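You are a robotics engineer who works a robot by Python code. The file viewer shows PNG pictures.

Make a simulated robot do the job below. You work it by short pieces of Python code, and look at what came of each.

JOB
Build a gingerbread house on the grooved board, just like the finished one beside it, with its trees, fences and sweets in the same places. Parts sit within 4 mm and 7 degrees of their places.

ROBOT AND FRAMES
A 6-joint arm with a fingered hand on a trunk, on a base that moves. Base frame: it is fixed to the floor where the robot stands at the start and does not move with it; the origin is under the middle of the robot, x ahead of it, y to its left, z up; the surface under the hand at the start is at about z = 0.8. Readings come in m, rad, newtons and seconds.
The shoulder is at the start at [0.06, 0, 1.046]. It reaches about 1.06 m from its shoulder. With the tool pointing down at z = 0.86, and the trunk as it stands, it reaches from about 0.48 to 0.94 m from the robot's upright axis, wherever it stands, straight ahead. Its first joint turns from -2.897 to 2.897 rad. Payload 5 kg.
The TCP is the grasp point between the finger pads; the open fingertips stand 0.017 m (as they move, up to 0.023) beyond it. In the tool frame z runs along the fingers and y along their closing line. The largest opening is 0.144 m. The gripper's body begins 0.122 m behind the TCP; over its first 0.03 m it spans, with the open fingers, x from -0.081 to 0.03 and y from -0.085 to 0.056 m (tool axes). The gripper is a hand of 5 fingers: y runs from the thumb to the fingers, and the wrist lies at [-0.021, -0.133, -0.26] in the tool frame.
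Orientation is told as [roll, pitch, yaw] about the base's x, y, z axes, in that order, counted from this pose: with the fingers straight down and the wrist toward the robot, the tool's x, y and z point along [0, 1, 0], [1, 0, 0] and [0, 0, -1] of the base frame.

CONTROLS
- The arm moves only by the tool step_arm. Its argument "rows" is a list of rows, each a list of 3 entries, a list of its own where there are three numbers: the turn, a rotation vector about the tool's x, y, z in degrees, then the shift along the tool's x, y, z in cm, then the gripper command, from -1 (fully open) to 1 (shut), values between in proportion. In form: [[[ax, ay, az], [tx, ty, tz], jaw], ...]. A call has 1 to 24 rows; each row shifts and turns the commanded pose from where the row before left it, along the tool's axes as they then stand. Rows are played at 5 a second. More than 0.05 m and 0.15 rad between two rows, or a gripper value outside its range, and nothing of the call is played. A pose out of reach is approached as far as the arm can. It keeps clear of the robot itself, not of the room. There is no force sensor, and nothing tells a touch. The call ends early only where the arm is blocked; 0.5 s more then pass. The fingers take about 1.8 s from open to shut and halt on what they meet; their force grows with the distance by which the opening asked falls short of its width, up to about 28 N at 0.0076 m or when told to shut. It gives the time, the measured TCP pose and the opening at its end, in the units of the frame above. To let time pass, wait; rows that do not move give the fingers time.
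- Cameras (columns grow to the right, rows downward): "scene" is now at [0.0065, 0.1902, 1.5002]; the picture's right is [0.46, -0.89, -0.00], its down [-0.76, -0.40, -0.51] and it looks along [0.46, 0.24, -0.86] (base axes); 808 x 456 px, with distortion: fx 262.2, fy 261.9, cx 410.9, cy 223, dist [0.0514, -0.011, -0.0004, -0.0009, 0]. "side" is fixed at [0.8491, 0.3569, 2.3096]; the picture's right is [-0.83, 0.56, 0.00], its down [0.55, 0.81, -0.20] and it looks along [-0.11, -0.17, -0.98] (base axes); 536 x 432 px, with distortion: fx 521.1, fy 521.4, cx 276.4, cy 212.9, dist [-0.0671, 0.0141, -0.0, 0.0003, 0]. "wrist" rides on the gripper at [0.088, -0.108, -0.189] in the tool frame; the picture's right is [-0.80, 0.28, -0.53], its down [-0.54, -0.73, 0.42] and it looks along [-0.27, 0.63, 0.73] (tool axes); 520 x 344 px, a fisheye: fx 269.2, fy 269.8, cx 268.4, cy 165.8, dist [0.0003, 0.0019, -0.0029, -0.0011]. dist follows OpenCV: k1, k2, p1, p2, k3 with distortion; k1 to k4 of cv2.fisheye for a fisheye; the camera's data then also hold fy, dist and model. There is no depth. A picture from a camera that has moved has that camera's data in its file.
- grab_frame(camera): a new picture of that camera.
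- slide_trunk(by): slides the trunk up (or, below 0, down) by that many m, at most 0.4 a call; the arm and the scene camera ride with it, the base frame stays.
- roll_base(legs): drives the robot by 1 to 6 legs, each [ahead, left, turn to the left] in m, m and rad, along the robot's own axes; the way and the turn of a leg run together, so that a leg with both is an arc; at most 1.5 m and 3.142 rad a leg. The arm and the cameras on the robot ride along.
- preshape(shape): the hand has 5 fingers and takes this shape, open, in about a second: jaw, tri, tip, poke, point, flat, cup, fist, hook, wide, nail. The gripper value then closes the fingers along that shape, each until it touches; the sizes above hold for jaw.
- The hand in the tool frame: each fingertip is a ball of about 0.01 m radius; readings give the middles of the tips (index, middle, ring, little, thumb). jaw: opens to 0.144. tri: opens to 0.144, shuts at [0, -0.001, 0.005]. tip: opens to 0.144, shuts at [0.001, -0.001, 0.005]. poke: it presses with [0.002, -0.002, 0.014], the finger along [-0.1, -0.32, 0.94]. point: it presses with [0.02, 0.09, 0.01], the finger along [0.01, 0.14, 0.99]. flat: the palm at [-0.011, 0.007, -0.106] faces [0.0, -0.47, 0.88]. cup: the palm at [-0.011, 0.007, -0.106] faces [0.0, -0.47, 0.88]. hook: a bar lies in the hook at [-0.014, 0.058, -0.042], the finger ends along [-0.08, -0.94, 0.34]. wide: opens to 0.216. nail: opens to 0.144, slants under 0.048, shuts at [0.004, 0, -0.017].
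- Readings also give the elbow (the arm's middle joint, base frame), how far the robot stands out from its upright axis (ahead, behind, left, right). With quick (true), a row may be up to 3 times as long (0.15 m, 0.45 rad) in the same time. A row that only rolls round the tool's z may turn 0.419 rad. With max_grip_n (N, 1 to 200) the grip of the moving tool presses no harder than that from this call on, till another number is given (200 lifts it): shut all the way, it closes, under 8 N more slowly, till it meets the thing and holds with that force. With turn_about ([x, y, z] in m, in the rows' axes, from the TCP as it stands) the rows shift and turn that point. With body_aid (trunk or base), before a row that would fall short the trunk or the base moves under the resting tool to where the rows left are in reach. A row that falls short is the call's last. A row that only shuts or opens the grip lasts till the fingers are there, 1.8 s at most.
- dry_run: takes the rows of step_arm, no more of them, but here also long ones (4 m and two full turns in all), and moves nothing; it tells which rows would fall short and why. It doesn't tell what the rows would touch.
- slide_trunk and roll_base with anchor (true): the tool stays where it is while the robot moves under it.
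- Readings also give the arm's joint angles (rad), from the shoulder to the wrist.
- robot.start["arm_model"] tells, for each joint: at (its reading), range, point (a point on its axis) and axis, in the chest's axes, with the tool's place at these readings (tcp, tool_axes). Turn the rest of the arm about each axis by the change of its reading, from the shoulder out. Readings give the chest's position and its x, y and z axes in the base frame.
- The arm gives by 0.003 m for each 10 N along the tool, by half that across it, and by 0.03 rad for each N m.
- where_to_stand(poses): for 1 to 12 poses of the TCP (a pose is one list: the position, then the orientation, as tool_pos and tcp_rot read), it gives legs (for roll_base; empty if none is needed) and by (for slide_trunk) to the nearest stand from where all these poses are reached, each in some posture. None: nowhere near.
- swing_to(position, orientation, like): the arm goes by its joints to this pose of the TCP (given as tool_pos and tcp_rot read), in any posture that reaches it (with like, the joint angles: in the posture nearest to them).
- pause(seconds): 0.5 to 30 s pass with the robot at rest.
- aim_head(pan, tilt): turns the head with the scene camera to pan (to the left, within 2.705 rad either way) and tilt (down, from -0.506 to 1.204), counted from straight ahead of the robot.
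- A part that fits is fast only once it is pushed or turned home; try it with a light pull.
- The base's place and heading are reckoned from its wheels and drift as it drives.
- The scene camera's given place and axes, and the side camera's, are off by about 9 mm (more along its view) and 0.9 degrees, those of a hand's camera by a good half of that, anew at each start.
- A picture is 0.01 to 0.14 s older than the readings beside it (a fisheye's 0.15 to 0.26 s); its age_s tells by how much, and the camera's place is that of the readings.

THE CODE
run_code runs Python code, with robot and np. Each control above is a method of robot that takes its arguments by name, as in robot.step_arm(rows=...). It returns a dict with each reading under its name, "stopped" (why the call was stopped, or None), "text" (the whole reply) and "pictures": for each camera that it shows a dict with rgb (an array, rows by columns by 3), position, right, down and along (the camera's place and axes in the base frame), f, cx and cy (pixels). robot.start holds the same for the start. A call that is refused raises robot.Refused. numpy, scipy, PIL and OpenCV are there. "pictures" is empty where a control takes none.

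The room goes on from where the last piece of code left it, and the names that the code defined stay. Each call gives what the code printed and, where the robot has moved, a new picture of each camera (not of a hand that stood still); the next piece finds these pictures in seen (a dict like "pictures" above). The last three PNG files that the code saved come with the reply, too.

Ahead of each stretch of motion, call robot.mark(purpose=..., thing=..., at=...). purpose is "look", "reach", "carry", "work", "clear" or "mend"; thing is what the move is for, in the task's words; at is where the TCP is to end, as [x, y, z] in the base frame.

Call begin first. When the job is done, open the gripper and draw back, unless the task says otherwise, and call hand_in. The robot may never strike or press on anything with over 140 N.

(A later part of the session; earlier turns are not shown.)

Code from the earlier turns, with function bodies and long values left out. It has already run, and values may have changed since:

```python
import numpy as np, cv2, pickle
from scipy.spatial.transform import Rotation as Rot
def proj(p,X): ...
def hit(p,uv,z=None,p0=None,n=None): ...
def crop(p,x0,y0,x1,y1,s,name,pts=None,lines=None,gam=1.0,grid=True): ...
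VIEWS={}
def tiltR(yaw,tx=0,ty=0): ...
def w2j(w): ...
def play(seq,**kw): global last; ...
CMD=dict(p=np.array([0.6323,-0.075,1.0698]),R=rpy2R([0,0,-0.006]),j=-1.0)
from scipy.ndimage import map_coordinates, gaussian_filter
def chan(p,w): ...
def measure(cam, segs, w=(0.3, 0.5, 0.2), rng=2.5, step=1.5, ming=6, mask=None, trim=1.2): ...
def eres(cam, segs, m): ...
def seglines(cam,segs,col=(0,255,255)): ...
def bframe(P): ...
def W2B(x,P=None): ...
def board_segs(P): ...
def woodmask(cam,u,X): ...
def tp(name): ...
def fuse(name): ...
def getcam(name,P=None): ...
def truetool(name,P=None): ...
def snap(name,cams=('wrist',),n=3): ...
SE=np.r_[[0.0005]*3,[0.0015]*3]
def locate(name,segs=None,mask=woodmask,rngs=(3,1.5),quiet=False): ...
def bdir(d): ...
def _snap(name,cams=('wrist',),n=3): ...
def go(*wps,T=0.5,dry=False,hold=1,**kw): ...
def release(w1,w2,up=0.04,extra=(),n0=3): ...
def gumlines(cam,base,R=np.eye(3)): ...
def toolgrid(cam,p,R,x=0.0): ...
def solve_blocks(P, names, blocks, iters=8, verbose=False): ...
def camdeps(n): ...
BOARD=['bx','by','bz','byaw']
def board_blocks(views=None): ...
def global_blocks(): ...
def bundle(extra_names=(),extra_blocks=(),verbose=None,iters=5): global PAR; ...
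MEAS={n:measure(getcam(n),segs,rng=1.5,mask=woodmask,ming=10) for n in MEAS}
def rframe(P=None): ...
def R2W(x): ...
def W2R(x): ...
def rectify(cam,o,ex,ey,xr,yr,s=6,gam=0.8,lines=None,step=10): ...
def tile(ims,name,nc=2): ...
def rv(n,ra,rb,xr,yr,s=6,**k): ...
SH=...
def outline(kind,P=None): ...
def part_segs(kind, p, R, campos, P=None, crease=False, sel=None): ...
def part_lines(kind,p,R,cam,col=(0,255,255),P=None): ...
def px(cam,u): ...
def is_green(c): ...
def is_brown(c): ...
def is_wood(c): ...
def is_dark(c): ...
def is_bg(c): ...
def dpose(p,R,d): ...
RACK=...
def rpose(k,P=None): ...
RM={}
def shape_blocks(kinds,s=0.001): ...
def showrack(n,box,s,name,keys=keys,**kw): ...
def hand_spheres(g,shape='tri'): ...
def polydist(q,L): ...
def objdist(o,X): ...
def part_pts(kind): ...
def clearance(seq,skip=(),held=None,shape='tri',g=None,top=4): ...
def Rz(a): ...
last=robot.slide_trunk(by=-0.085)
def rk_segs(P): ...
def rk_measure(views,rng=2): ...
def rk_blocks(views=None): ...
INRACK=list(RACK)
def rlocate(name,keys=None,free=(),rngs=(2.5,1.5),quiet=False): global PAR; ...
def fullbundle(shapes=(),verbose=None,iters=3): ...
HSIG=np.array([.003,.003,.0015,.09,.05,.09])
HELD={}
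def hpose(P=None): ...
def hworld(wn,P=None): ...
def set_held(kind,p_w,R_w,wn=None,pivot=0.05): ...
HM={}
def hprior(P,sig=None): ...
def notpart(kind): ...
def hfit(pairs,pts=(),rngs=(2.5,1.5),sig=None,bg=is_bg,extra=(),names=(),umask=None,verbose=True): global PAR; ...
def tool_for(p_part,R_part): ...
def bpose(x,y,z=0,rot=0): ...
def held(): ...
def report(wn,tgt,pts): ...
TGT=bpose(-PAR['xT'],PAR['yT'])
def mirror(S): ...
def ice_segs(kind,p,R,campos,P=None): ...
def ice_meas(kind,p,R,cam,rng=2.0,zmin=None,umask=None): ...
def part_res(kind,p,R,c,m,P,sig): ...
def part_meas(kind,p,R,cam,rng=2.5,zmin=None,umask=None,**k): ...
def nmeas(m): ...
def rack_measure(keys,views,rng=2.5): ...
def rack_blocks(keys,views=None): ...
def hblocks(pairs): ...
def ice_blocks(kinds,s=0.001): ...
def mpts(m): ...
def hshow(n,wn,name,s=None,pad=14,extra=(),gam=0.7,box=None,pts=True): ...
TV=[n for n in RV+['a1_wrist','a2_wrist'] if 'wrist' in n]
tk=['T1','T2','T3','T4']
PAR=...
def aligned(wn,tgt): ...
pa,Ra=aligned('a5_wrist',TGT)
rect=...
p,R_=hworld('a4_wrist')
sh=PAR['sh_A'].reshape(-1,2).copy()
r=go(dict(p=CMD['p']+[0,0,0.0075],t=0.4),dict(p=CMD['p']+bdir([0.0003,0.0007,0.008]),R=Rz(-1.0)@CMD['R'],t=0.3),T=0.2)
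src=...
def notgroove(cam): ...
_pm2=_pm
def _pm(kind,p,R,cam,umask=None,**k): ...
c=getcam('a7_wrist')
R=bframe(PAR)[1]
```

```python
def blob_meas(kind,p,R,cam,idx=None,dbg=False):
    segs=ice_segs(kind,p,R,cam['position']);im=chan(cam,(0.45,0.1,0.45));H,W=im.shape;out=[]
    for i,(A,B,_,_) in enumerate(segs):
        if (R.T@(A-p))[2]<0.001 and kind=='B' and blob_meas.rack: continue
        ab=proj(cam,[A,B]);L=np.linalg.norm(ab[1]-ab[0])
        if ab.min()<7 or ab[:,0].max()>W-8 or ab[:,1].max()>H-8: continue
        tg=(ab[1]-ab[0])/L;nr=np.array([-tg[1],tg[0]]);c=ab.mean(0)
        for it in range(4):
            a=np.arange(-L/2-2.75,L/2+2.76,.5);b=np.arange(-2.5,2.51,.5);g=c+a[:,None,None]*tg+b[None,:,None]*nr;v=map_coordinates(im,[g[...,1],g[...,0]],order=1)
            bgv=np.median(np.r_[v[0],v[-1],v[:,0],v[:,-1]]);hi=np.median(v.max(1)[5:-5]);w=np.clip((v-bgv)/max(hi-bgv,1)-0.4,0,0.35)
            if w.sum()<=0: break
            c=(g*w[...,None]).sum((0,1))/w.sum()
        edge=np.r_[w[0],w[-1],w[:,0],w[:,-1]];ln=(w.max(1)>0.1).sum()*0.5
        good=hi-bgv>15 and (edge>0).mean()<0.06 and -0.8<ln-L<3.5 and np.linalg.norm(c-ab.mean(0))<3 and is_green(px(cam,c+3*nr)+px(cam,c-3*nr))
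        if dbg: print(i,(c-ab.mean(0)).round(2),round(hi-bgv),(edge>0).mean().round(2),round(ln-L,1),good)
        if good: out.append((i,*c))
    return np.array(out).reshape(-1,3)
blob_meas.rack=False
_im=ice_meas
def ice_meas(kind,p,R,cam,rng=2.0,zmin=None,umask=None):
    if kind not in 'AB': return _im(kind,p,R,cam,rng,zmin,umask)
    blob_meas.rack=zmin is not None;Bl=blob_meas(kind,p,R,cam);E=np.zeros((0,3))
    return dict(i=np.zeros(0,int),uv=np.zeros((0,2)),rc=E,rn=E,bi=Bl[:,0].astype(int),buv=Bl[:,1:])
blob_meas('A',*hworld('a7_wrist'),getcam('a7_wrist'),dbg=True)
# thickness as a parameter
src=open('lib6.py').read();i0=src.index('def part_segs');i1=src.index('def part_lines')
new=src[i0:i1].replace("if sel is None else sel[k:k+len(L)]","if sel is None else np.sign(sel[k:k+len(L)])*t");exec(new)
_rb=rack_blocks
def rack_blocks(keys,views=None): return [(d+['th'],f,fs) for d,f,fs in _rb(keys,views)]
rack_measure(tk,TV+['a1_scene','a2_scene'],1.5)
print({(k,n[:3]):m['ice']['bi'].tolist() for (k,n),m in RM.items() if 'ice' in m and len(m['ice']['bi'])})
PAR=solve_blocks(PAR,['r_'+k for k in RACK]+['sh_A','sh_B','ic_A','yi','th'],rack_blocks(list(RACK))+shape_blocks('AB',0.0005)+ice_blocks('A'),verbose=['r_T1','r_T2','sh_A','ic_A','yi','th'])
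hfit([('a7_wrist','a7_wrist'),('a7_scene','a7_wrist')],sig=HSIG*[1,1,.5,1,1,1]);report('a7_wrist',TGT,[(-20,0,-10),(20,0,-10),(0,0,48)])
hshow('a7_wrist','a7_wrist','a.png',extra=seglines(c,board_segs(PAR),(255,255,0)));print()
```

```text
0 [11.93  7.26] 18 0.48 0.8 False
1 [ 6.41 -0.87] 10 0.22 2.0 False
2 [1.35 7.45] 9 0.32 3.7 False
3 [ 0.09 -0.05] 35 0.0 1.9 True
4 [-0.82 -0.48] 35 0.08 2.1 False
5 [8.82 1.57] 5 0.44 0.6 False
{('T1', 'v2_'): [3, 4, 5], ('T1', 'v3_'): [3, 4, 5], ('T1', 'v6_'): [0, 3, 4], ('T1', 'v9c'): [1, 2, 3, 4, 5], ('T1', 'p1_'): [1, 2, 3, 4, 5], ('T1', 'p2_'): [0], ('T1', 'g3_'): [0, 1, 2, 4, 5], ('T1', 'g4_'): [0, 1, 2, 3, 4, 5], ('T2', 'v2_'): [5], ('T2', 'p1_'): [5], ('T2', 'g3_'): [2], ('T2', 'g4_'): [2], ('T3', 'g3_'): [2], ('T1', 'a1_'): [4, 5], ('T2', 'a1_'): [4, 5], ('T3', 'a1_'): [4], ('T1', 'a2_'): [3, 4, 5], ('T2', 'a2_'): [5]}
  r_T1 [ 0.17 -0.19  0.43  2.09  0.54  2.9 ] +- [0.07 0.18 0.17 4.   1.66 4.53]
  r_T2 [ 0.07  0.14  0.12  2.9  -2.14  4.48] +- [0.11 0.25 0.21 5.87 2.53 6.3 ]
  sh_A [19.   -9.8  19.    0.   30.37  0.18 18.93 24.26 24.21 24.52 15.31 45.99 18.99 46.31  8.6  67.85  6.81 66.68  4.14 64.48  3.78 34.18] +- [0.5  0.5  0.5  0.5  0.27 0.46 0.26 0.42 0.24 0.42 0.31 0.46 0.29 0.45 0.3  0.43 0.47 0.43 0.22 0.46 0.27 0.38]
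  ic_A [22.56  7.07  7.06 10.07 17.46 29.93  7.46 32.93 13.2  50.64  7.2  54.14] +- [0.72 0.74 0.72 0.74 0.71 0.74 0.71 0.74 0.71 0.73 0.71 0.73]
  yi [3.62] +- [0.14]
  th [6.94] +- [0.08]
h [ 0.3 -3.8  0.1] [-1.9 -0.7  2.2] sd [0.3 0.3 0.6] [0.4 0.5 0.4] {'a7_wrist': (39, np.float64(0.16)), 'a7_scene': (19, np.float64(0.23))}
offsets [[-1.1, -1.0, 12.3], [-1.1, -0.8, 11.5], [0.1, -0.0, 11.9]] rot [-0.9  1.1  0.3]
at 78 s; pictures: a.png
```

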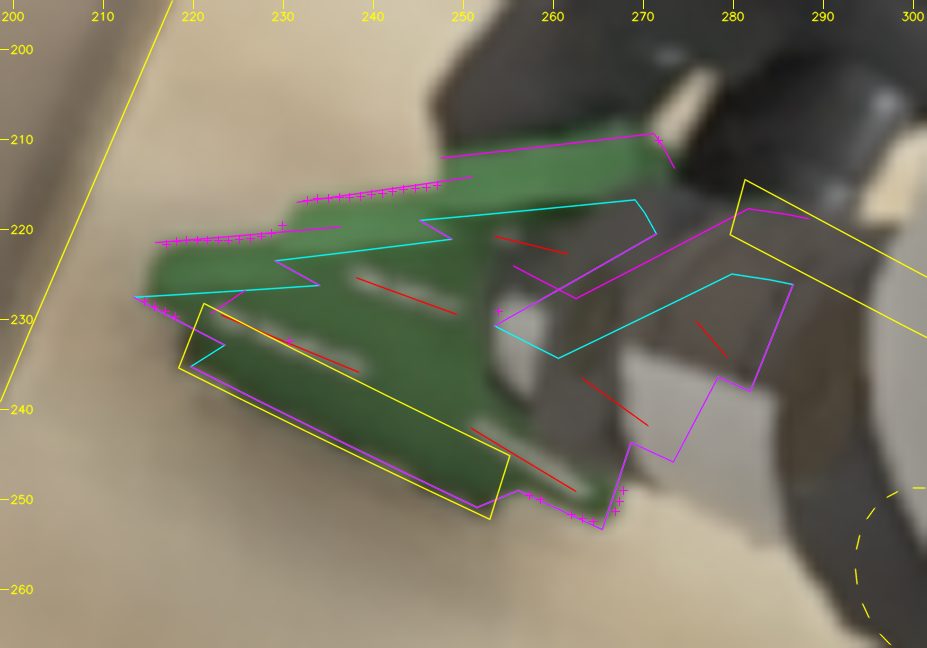

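```python
TH=0.007;PAR['th']=0.007
p1=CMD['p']+bdir([0.0004,0.0009,0])
r=go(dict(p=p1,t=0.3),dict(p=p1+[0,0,-0.0045],v=0.012),T=0.2);print(r['fingertips'])
V=snap('a8',('wrist',),n=2);locate('a8_wrist');print(truetool('a8_wrist')[0]-CMD['p'])
report('a8_wrist',TGT,[(-20,0,-10),(20,0,-10),(0,0,48)])
hshow('a8_wrist','a8_wrist','a.png',extra=seglines(getcam('a8_wrist'),board_segs(PAR),(255,255,0)));print()
```

```text
t 79.7 pos [0.7126 0.1986 0.8798] rpy [ 2.18 -0.97  3.72] w 0.0002 | meas-cmd mm [ 0.4 -0.7 -1.1] deg [-0.16  0.24  0.12] stop None chest z 0.9593
[[0.0124, 0.007, 0.006], [-0.012, 0.0082, 0.0034], [-0.0356, -0.0072, -0.0941], [-0.0521, -0.0082, -0.0995], [0.0008, -0.0079, 0.0025]]
a8_wrist 484 0.13 [ 1.1 -0.2 -0.6 -0.5  0.5  0.9]
[ 0.0015 -0.0005 -0.001 ]
offsets [[0.0, 0.6, 7.4], [-0.0, 0.6, 6.7], [1.1, 1.5, 7.0]] rot [-0.9  1.1 -0. ]
at 80 s; pictures: scene, wrist, side, a.png
```

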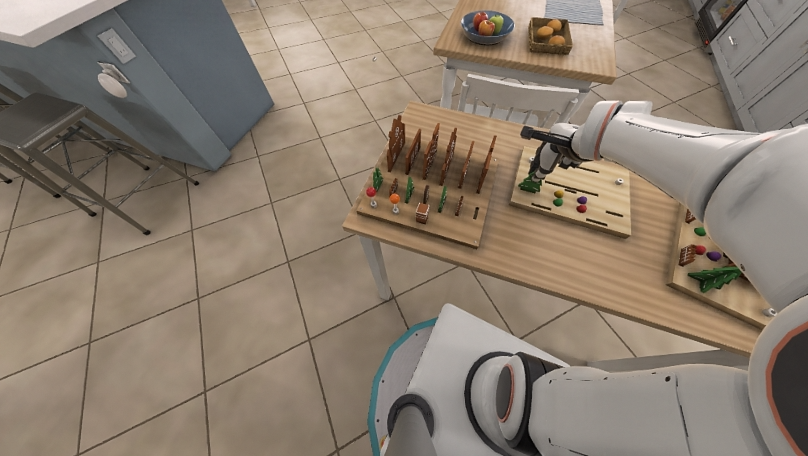

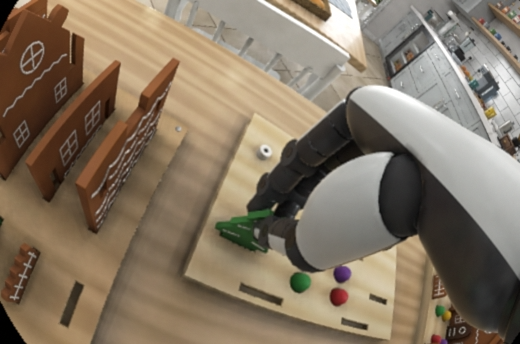

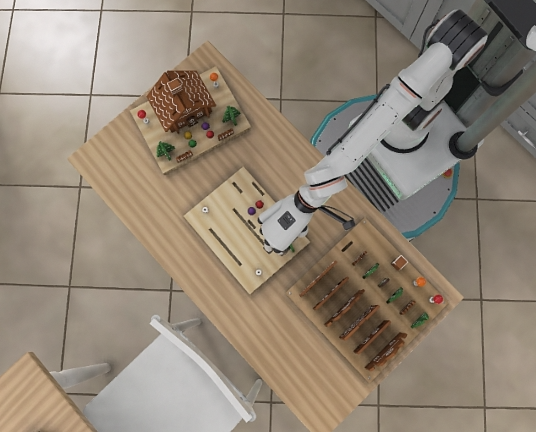

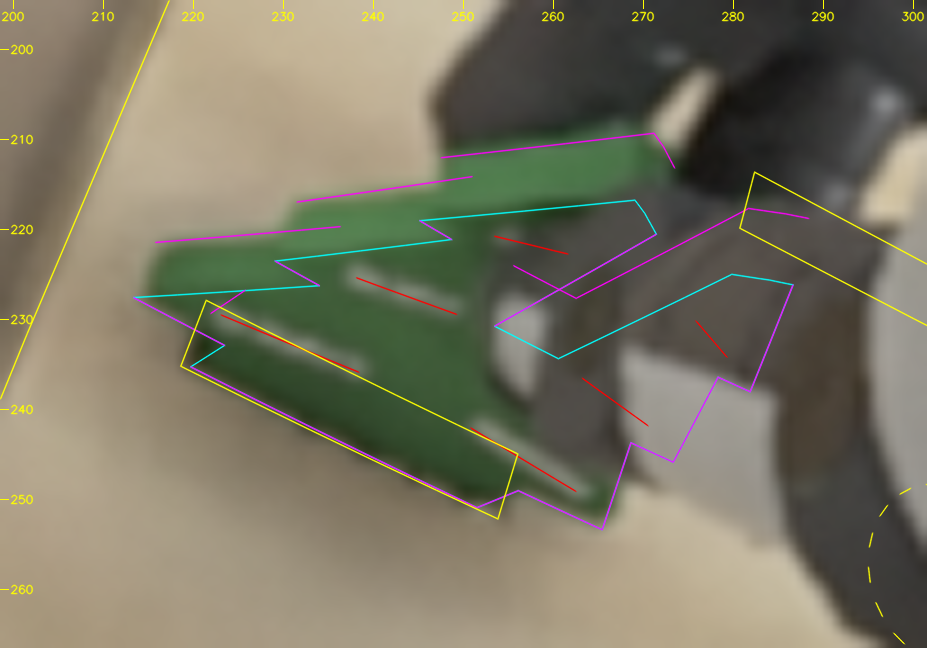

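```python
robot.mark(purpose="carry",thing="lower tree half",at=(CMD['p']+[0,0,-0.007]).tolist())
r=go(dict(p=CMD['p']+bdir([0,-0.0005,-0.0068]),v=0.02),T=0.2,hold=0);print(r['fingertips'])
robot.mark(purpose="clear",thing="lower tree half",at=(CMD['p']+[0,0,0.05]).tolist())
p0=CMD['p'].copy();R_=CMD['R'];y=R_[:,1]
seq=[(p0-y*0.0007*k,R_,w2j(w)) for k,w in enumerate([0.002,0.007,0.013,0.019,0.024])]
r=play(seq);print(r['fingertips'])
V=snap('a9',('wrist',),n=2);locate('a9_wrist');c=getcam('a9_wrist')
crop(c,200,190,300,270,10,'a.png',lines=part_lines('A',*TGT,c),gam=0.7)
```

```text
t 80.6 pos [0.7111 0.2002 0.8739] rpy [ 2.29 -0.97  3.72] w 0.0002 | meas-cmd mm [-0.6  0.9 -0.2] deg [-0.05  0.25  0.13] stop None chest z 0.9593
[[0.0124, 0.007, 0.006], [-0.012, 0.0082, 0.0034], [-0.0356, -0.0072, -0.0941], [-0.0521, -0.0082, -0.0995], [0.0008, -0.0079, 0.0025]]
t 82.9 pos [0.7102 0.1999 0.875 ] rpy [ 2.18 -1.2   3.84] w 0.0266 | meas-cmd mm [1.3 0.8 0.9] deg [-0.15  0.01  0.24] stop None chest z 0.9593
[[0.0124, 0.0222, 0.0062], [-0.0126, 0.0224, 0.0058], [-0.0355, -0.01, -0.0792], [-0.0505, -0.0115, -0.0881], [0.0001, -0.0241, 0.0047]]
a9_wrist 211 0.5 [ 3.6 -0.5 -0.   1.3 -2.9  2. ]
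at 83 s; pictures: scene, wrist, side, a.png
```

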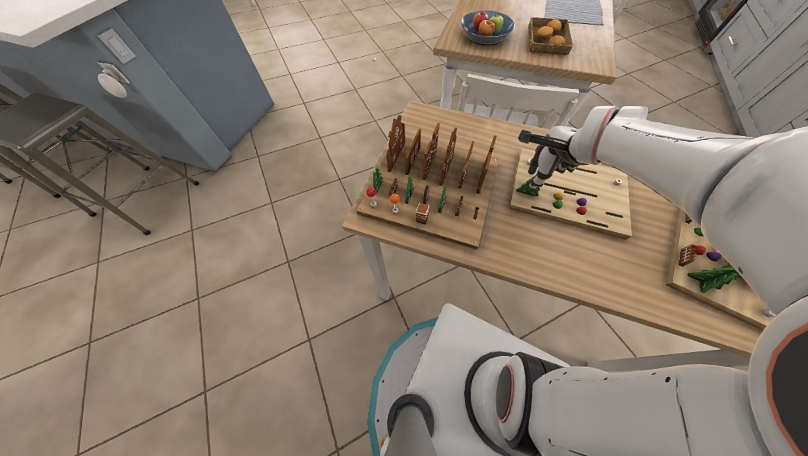

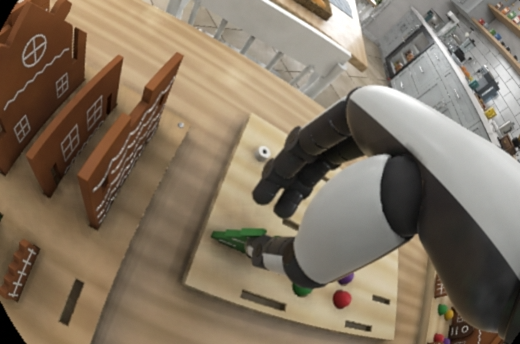

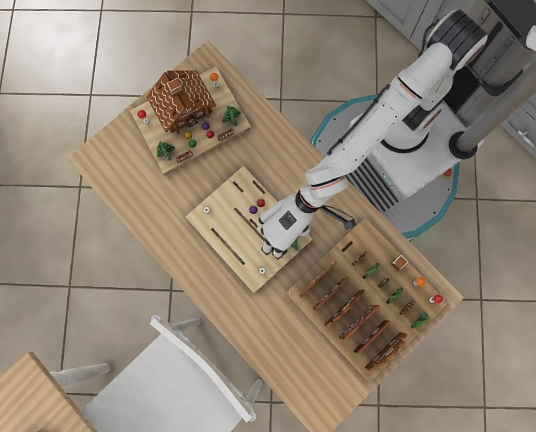

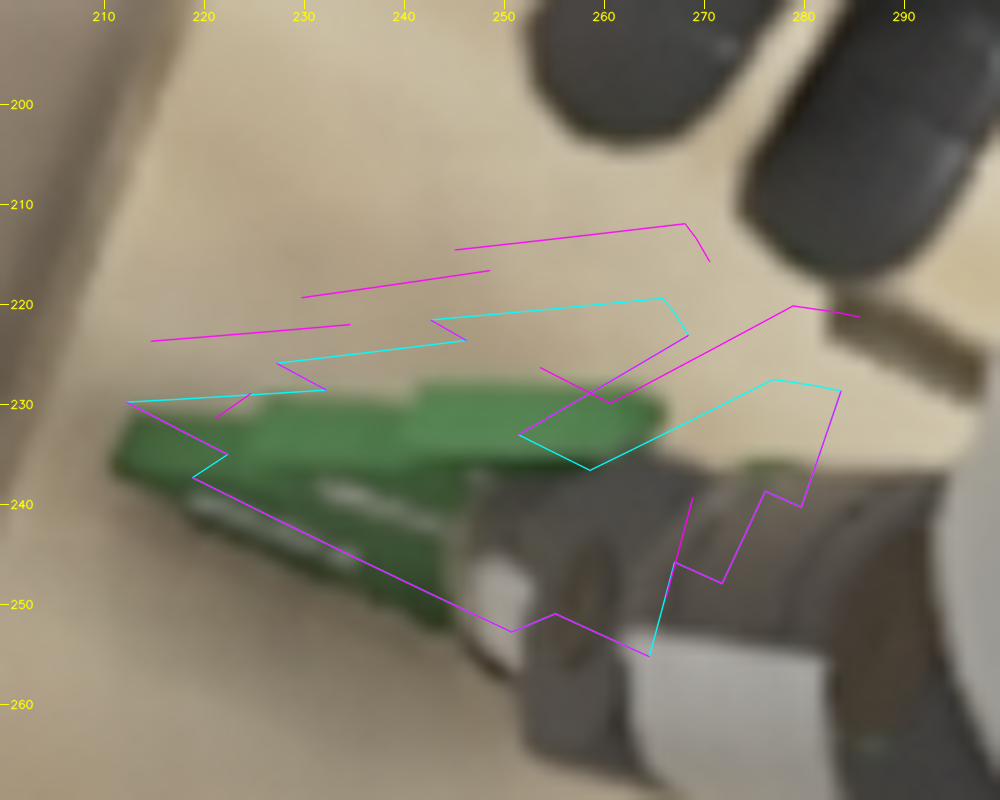

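```python
# freeze old board observations as epoch 0 and start a new board pose
BOLD={k:PAR[k] for k in BOARD};MEAS_OLD=dict(MEAS);MEAS={}
V=snap('a9',('wrist','scene','side'),n=3);PAR['e_a9_wrist']=np.zeros(6);PAR['e_a9_scene']=PAR['e_a5_scene'].copy()
rlocate('a9_wrist')
def board_refit(views,rngs=(5,3,1.5),free_e=True,rack=True):
    global PAR
    for rng in rngs:
        for n in views: MEAS[n]=measure(getcam(n),board_segs(PAR),rng=rng if 'wrist' in n else min(rng,3),mask=woodmask,ming=10)
        es=['e_'+n for n in views if 'e_'+n in PAR] if free_e else []
        B=[(d,f,fs*rng/1.5) for d,f,fs in board_blocks(views)]+[([k],lambda P,k=k:P[k]/SE,None) for k in es]
        if rack: B+=rack_blocks(INRACK,views)+rk_blocks(views)
        PAR=solve_blocks(PAR,['bx','by','byaw']+es,B)
    print('board',(1000*np.array([PAR['bx'],PAR['by']])).round(1),np.degrees(PAR['byaw']).round(2),'sd',[solve_blocks.sd[k].round(2) for k in ('bx','by','byaw')],{n:(len(MEAS[n]['i']),np.median(abs(eres(getcam(n),board_segs(PAR),MEAS[n]))).round(2)) for n in views})
print(BOLD)
PAR['bx']-=0.006;PAR['byaw']+=0.02
board_refit(['a9_side'],rngs=(3,3,1.5),rack=False)
board_refit(['a9_wrist','a9_scene','a9_side'],rngs=(3,1.5))
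TGT=bpose(-PAR['xT'],PAR['yT'])
set_held('A',TGT[0],TGT[1]@Rot.from_euler('x',7,degrees=True).as_matrix(),'a9_wrist',pivot=-0.005)
hfit([('a9_wrist','a9_wrist'),('a9_scene','a9_wrist')],sig=np.array([.001,.0007,.0007,.1,.02,.02]));report('a9_wrist',TGT,[(-20,0,-10),(20,0,-10),(0,0,48)])
hp,hR=hpose();print('thumb in tree frame',hR.T@(np.array(last['fingertips'][4])-hp))
c=getcam('a9_wrist');hshow('a9_wrist','a9_wrist','a.png');crop(c,170,100,410,344,4,'b.png',lines=seglines(c,board_segs(PAR)));hshow('a9_scene','a9_wrist','c.png');print()
```

```text
a9_wrist {'F1': 25, 'R1': 115, 'S1': 97, 'G1': 75} [ 0.3 -0.7  0.1 -0.1 -1.7 -1.6] true-cmd [1.7 0.2 1.4] [-0.14 -0.14  0.13]
{'bx': np.float64(0.7699224001668342), 'by': np.float64(0.09273895075735565), 'bz': np.float64(0.8198475807622392), 'byaw': np.float64(0.10065880785508018)}
board [763.1  93.7] 7.5 sd [array([0.12]), array([0.18]), array([1.48])] {'a9_side': (358, np.float64(0.11))}
board [763.1  93.7] 7.41 sd [array([0.09]), array([0.09]), array([0.55])] {'a9_wrist': (496, np.float64(0.2)), 'a9_scene': (154, np.float64(0.19)), 'a9_side': (358, np.float64(0.1))}
h [-0.4 -0.1  0.1] [-0.6  0.3  0.4] sd [0.4 0.4 0.6] [0.3 0.5 0.8] {'a9_wrist': (49, np.float64(0.05)), 'a9_scene': (18, np.float64(0.09))}
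offsets [[-0.4, 0.9, 0.3], [-0.4, 1.2, 0.1], [-0.1, -5.4, -0.2]] rot [6.4 0.3 0.4]
thumb in tree frame [-0.0014 -0.0065  0.0509]
at 83 s; pictures: a.png, b.png, c.png
```

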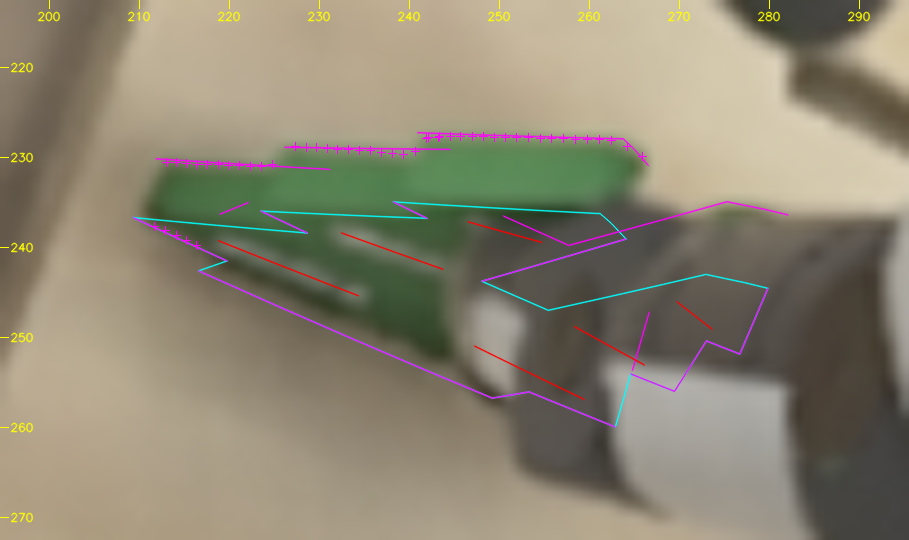

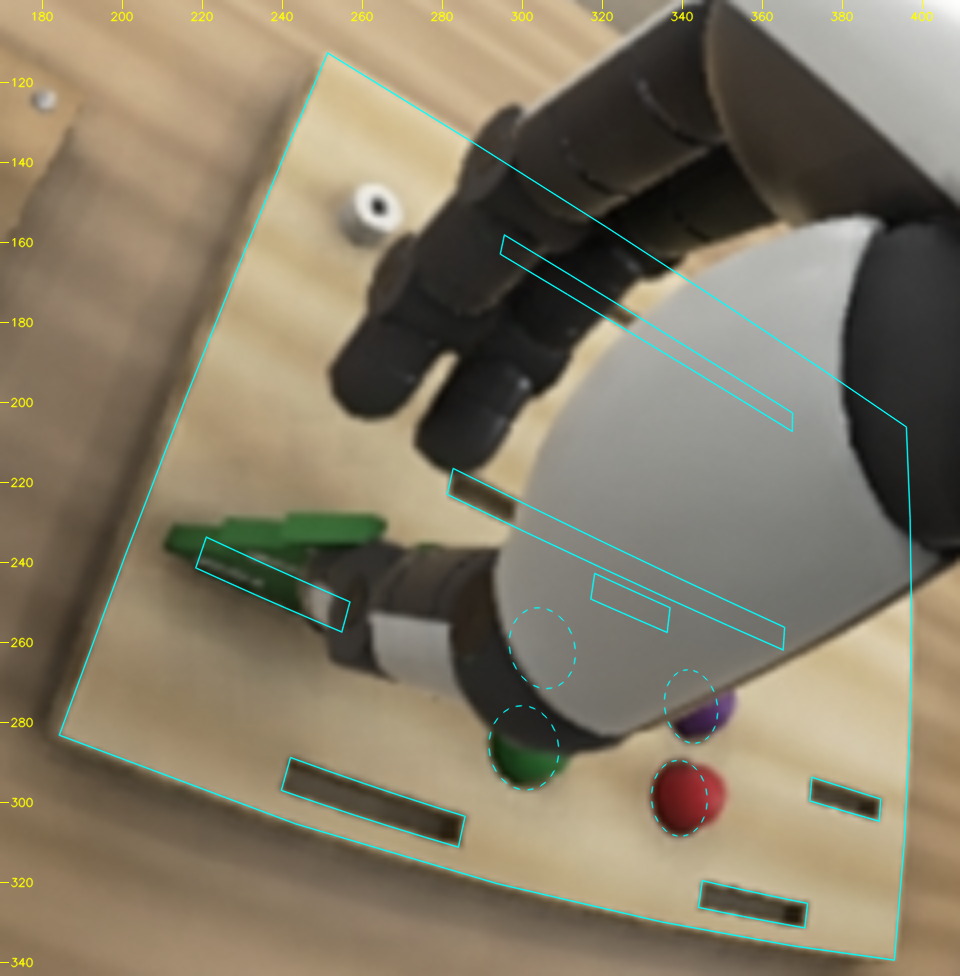

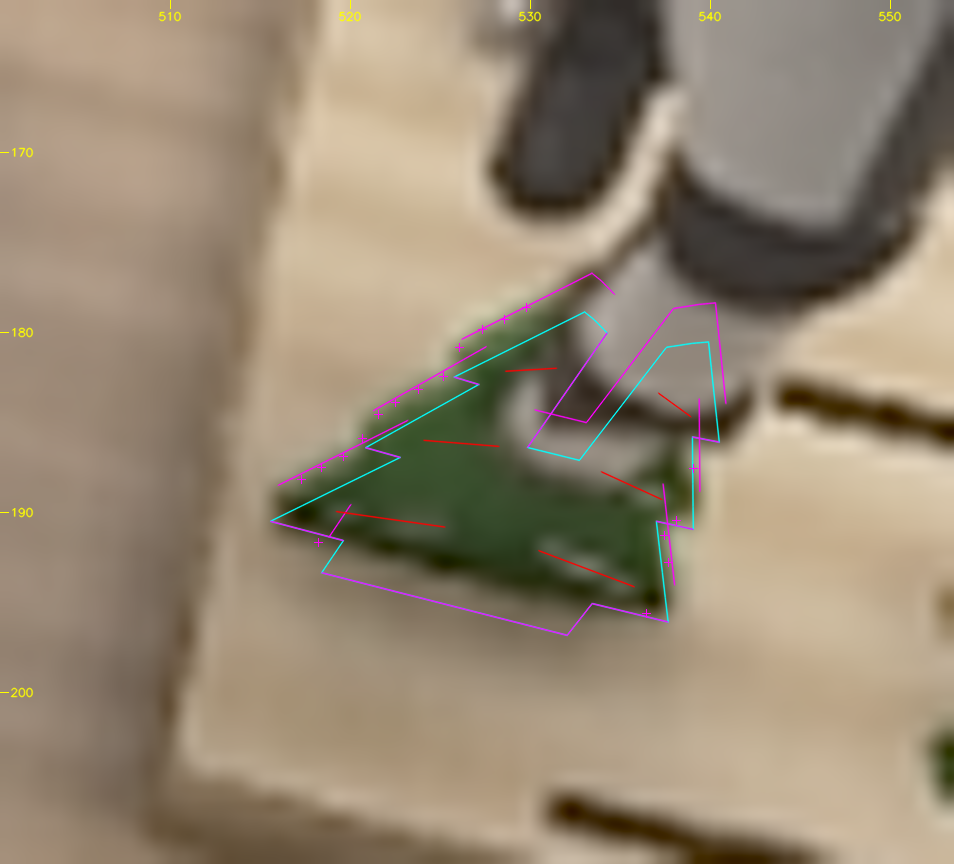

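```python
robot.mark(purpose="mend",thing="lower tree half",at=(CMD['p']-0.004*CMD['R'][:,1]).tolist())
th=np.array([0,-0.0235,0.0047]);c0=CMD['p']+CMD['R']@th;R0_=CMD['R'].copy();yb=bdir([0,1,0])
def about(c,R): return dict(p=c-R@th,R=R)
r=go(dict(about(c0-0.0015*yb-[0,0,0.001],Rz(14)@R0_),t=1.0),T=0.2);print(r['fingertips'])
def treelook(nm):
    V=snap(nm,('wrist','scene','side'),n=2);w=nm+'_wrist';PAR['e_'+nm+'_scene']=PAR['e_a5_scene'].copy();rlocate(w,quiet=True)
    board_refit([w,nm+'_scene',nm+'_side'],rngs=(3,1.5));T=bpose(-PAR['xT'],PAR['yT'])
    best=None
    for a in (0,3.5,7):
        set_held('A',T[0],T[1]@Rot.from_euler('x',a,degrees=True).as_matrix(),w,pivot=-0.005)
        hfit([(w,w),(nm+'_scene',w)],sig=np.array([.001,.0007,.001,.1,.03,.04]),verbose=False);n=nmeas(HM[w])
        if best is None or n>best[0]: best=(n,dict(HELD),PAR['h'].copy(),dict(HM))
    HELD.update(best[1]);PAR['h']=best[2];HM.update(best[3]);report(w,T,[(-20,0,-10),(20,0,-10),(0,0,48)])
    hp,hR=hpose();print('thumb in tree frame',hR.T@(np.array(last['fingertips'][4])-hp),best[0]);hshow(w,w,'a.png',pad=20)
treelook('a10')
```

```text
t 84.7 pos [0.7075 0.2039 0.8761] rpy [ 1.83 -1.32 17.48] w 0.0253 | meas-cmd mm [ 1.1 -0.6  3. ] deg [-0.44 -0.23 -0.13] stop None chest z 0.9593
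[[0.0124, 0.0222, 0.0062], [-0.0126, 0.0224, 0.0058], [-0.0355, -0.01, -0.0792], [-0.0505, -0.0115, -0.0881], [-0.0012, -0.0257, 0.0045]]
board [762.1  94. ] 7.76 sd [array([0.09]), array([0.09]), array([0.57])] {'a10_wrist': (398, np.float64(0.2)), 'a10_scene': (145, np.float64(0.21)), 'a10_side': (357, np.float64(0.13))}
offsets [[-0.5, 1.2, 1.1], [-0.5, 1.4, 0.1], [1.0, -5.8, 0.1]] rot [7.  1.5 0.2]
thumb in tree frame [ 0.0005 -0.0079  0.0514] 42
at 85 s; pictures: scene, wrist, side, a.png
```

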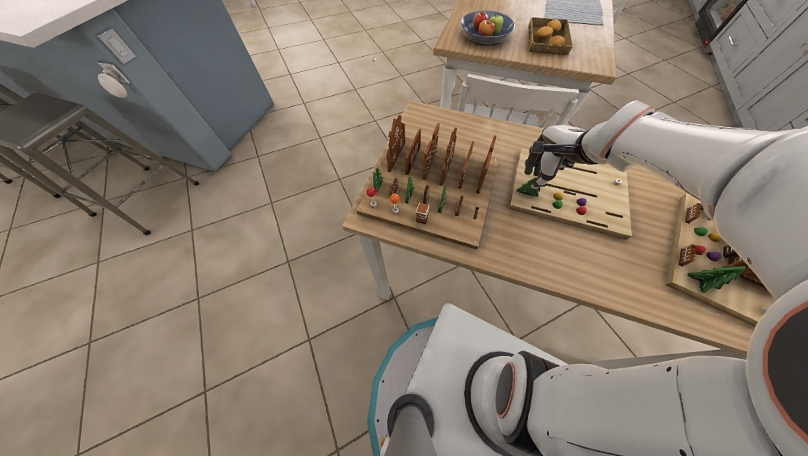

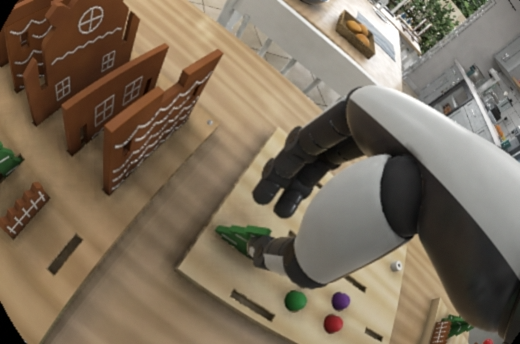

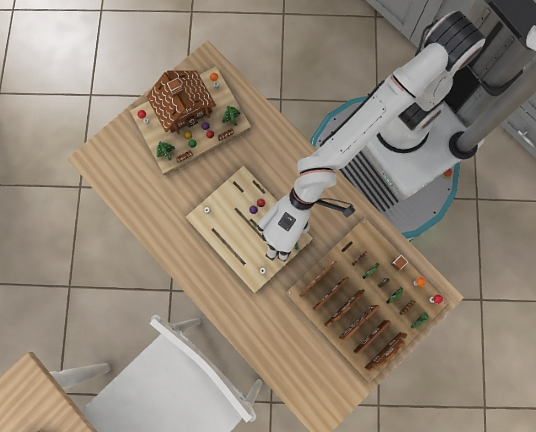

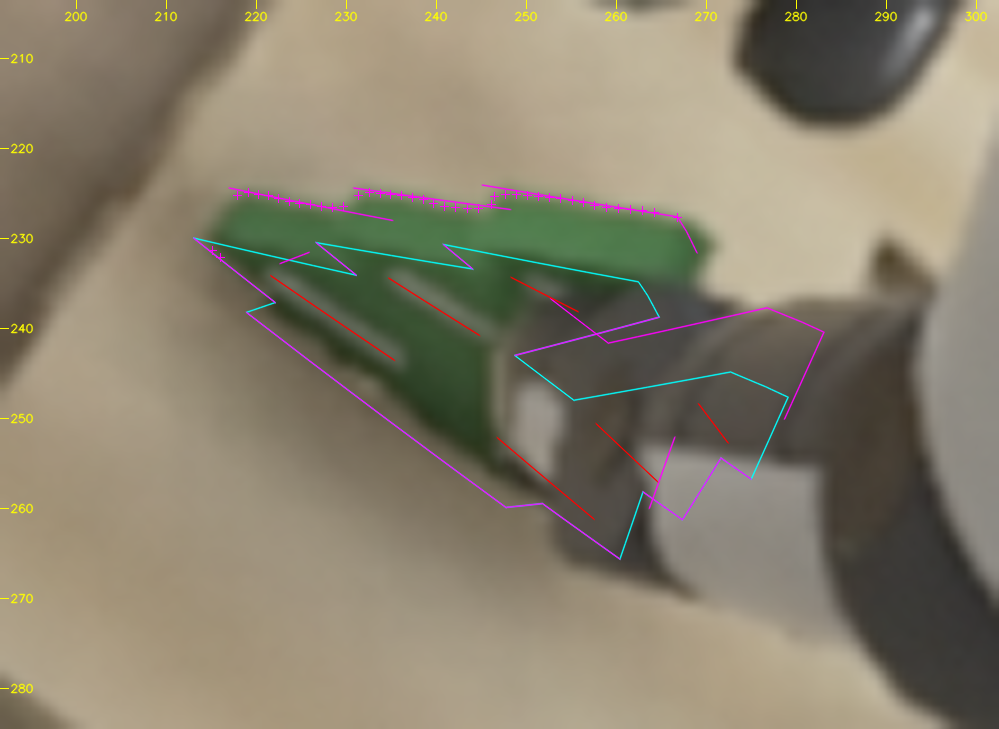

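```python
c1=c0-0.0015*yb+[0,0,0.0008]
s=go(dict(about(c1,Rz(-16)@R0_),w=0.6),dict(about(c1,Rz(16)@R0_),w=0.6),dict(about(c1,R0_),w=0.6),T=0.2,dry=True)
r=play(s);print(r['fingertips'])
treelook('a11')
```

```text
{'n': 13, 'err': np.float64(0.0), 'sv': np.float64(0.043), 'dq': np.float64(0.37), 'q': array([-0.16, -0.09,  0.  ,  2.22, -0.18,  0.4 ,  0.07])}
t 87.9 pos [0.7075 0.1994 0.8761] rpy [ 2.29 -1.09  3.72] w 0.0238 | meas-cmd mm [0.1 0.5 1.2] deg [-0.04  0.14  0.13] stop None chest z 0.9593
[[0.0124, 0.0222, 0.0062], [-0.0126, 0.0224, 0.0058], [-0.0355, -0.01, -0.0792], [-0.0505, -0.0115, -0.0881], [0.0, -0.0238, 0.0052]]
board [761.8  94. ] 7.82 sd [array([0.09]), array([0.09]), array([0.55])] {'a11_wrist': (500, np.float64(0.23)), 'a11_scene': (144, np.float64(0.19)), 'a11_side': (368, np.float64(0.14))}
offsets [[-0.9, 0.8, 0.9], [-0.9, 1.4, 0.8], [-0.7, -5.4, 0.5]] rot [6.5 0.1 0.9]
thumb in tree frame [-0.0009 -0.0068  0.0503] 49
at 88 s; pictures: scene, wrist, side, a.png
```

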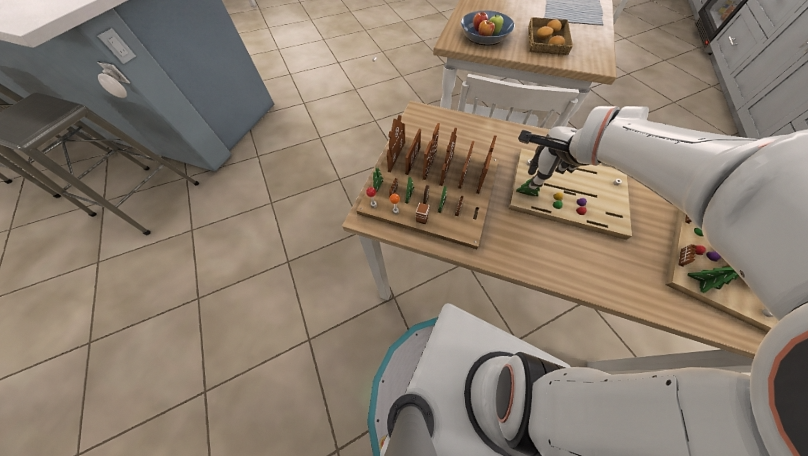

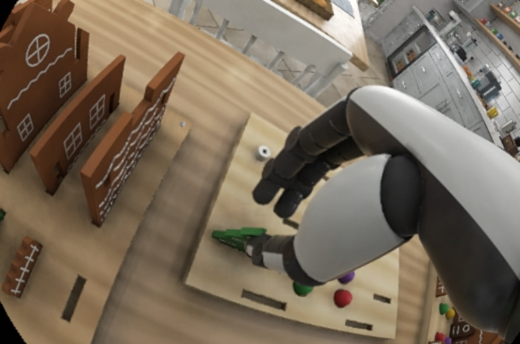

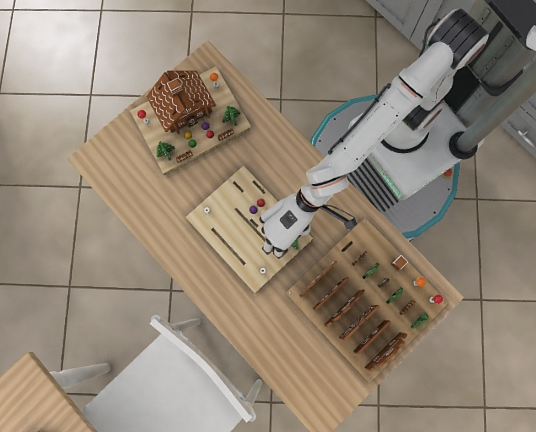

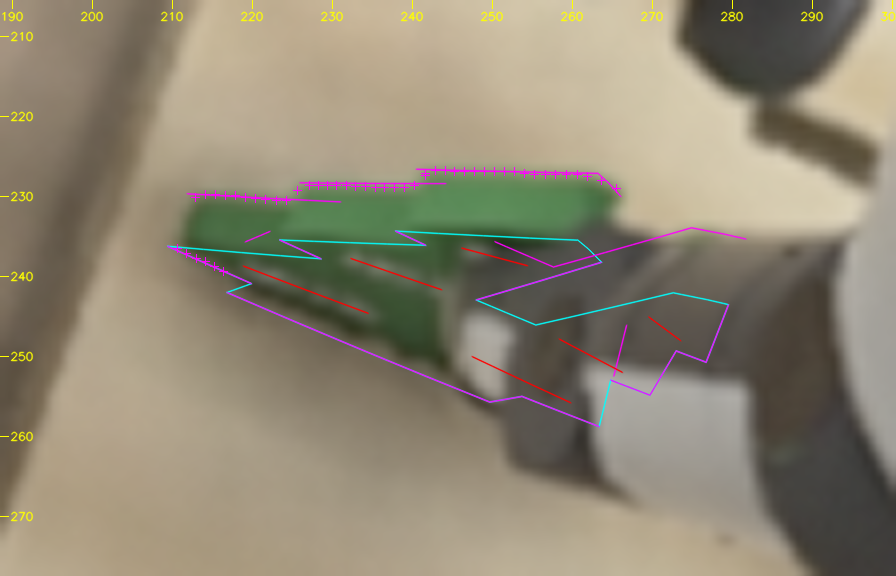

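```python
Rx=lambda a:Rot.from_euler('x',a,degrees=True).as_matrix()
Rl=R0_@Rx(22);print('finger z change',(Rl@[0,.046,0])[2],'wrist',Rl@[0,-.133,-.26])
s=go(dict(about(c1+0.0015*yb,Rl),w=0.3),T=0.3,dry=True)
r=play(s);print(r['fingertips'])
treelook('a12')
```

```text
finger z change -0.01630073989395125 wrist [-0.0313 -0.0138  0.29  ]
{'n': 8, 'err': np.float64(0.0), 'sv': np.float64(0.047), 'dq': np.float64(0.09), 'q': array([-0.14,  0.17,  0.  ,  1.86, -0.23,  0.97, -0.2 ])}
t 90.0 pos [0.7094 0.2005 0.8668] rpy [ 2.69 20.74  4.58] w 0.0235 | meas-cmd mm [0.3 1.  1.1] deg [ 0.2   0.   -0.02] stop None chest z 0.9593
[[0.0124, 0.0222, 0.0062], [-0.0126, 0.0224, 0.0058], [-0.0355, -0.01, -0.0792], [-0.0505, -0.0115, -0.0881], [0.001, -0.0244, 0.0044]]
board [761.9  94.1] 7.83 sd [array([0.1]), array([0.08]), array([0.53])] {'a12_wrist': (500, np.float64(0.2)), 'a12_scene': (160, np.float64(0.17)), 'a12_side': (317, np.float64(0.12))}
offsets [[-0.7, -0.5, 1.5], [-0.7, -0.8, 1.2], [-0.3, 1.6, 1.3]] rot [-2.3  0.4 -0.4]
thumb in tree frame [-0.0025 -0.0134  0.0485] 51
at 90 s; pictures: scene, wrist, side, a.png
```

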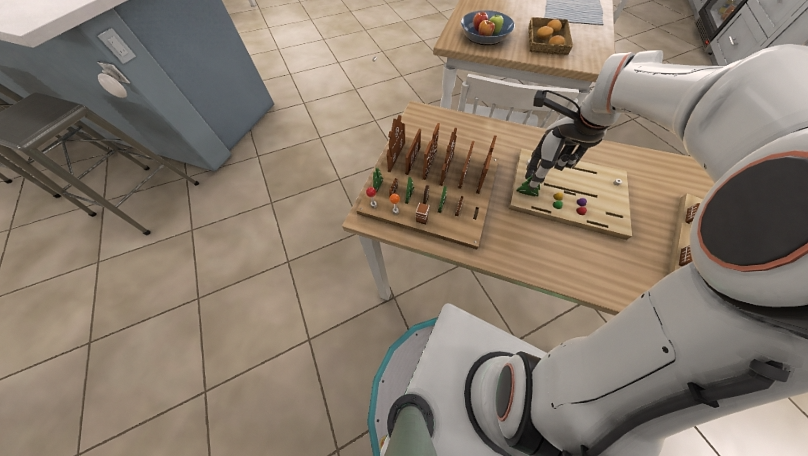

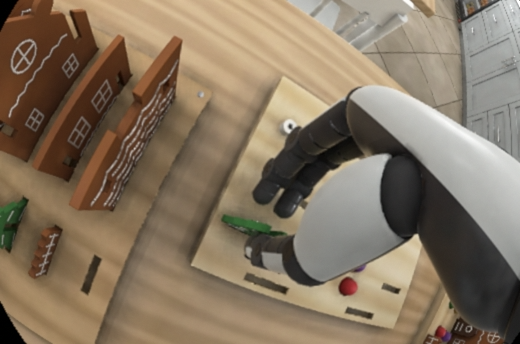

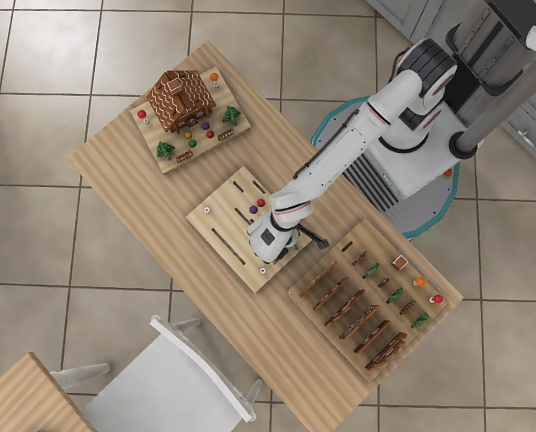

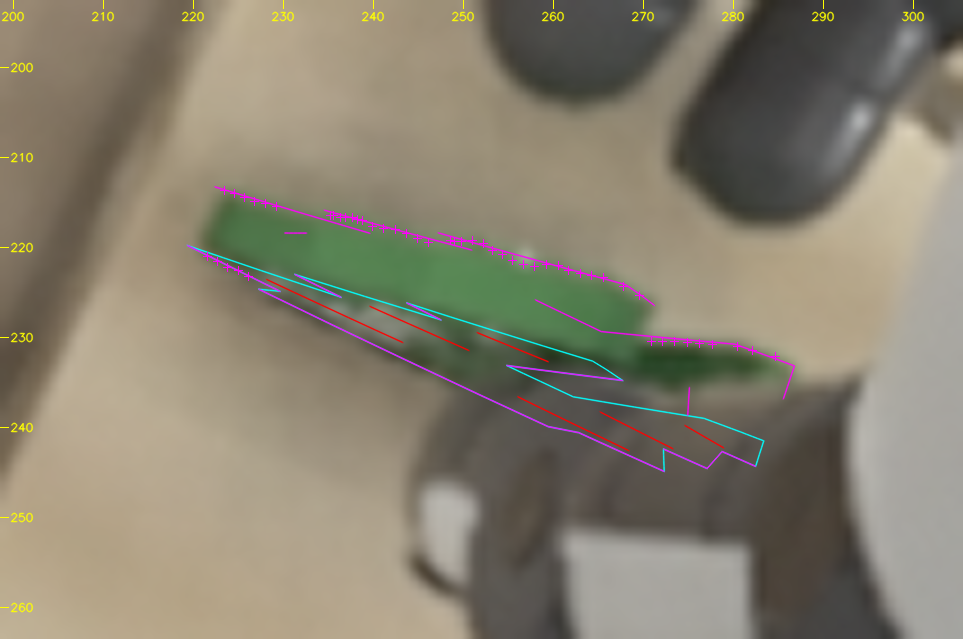

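```python
robot.mark(purpose="clear",thing="lower tree half",at=(CMD['p']+[0,0,0.07]).tolist())
c2=c1-0.005*yb
r=go(dict(about(c2,Rl),v=0.02),dict(about(c2+[0,0,0.045],Rl),v=0.08),dict(p=c2+[0,0.01,0.085],R=tiltR(20)),T=0.3)
treelook('a13');print(last['fingertips'])
```

```text
t 92.9 pos [0.6781 0.2079 0.9563] rpy [ 0.    0.17 20.11] w 0.0237 | meas-cmd mm [-1.   0.9  1.6] deg [-0.06  0.16  0.11] stop None chest z 0.9593
board [761.8  94.2] 7.89 sd [array([0.09]), array([0.11]), array([0.64])] {'a13_wrist': (352, np.float64(0.22)), 'a13_scene': (159, np.float64(0.15)), 'a13_side': (380, np.float64(0.14))}
offsets [[-0.3, -0.0, 0.2], [-0.3, -0.4, 0.1], [-0.1, -0.1, 0.2]] rot [-0.1  0.2 -0.5]
thumb in tree frame [-0.0068 -0.0405  0.1314] 48
[[0.0124, 0.0222, 0.0062], [-0.0126, 0.0224, 0.0058], [-0.0355, -0.01, -0.0792], [-0.0505, -0.0115, -0.0881], [0.001, -0.0244, 0.0044]]
at 93 s; pictures: scene, wrist, side, a.png
```

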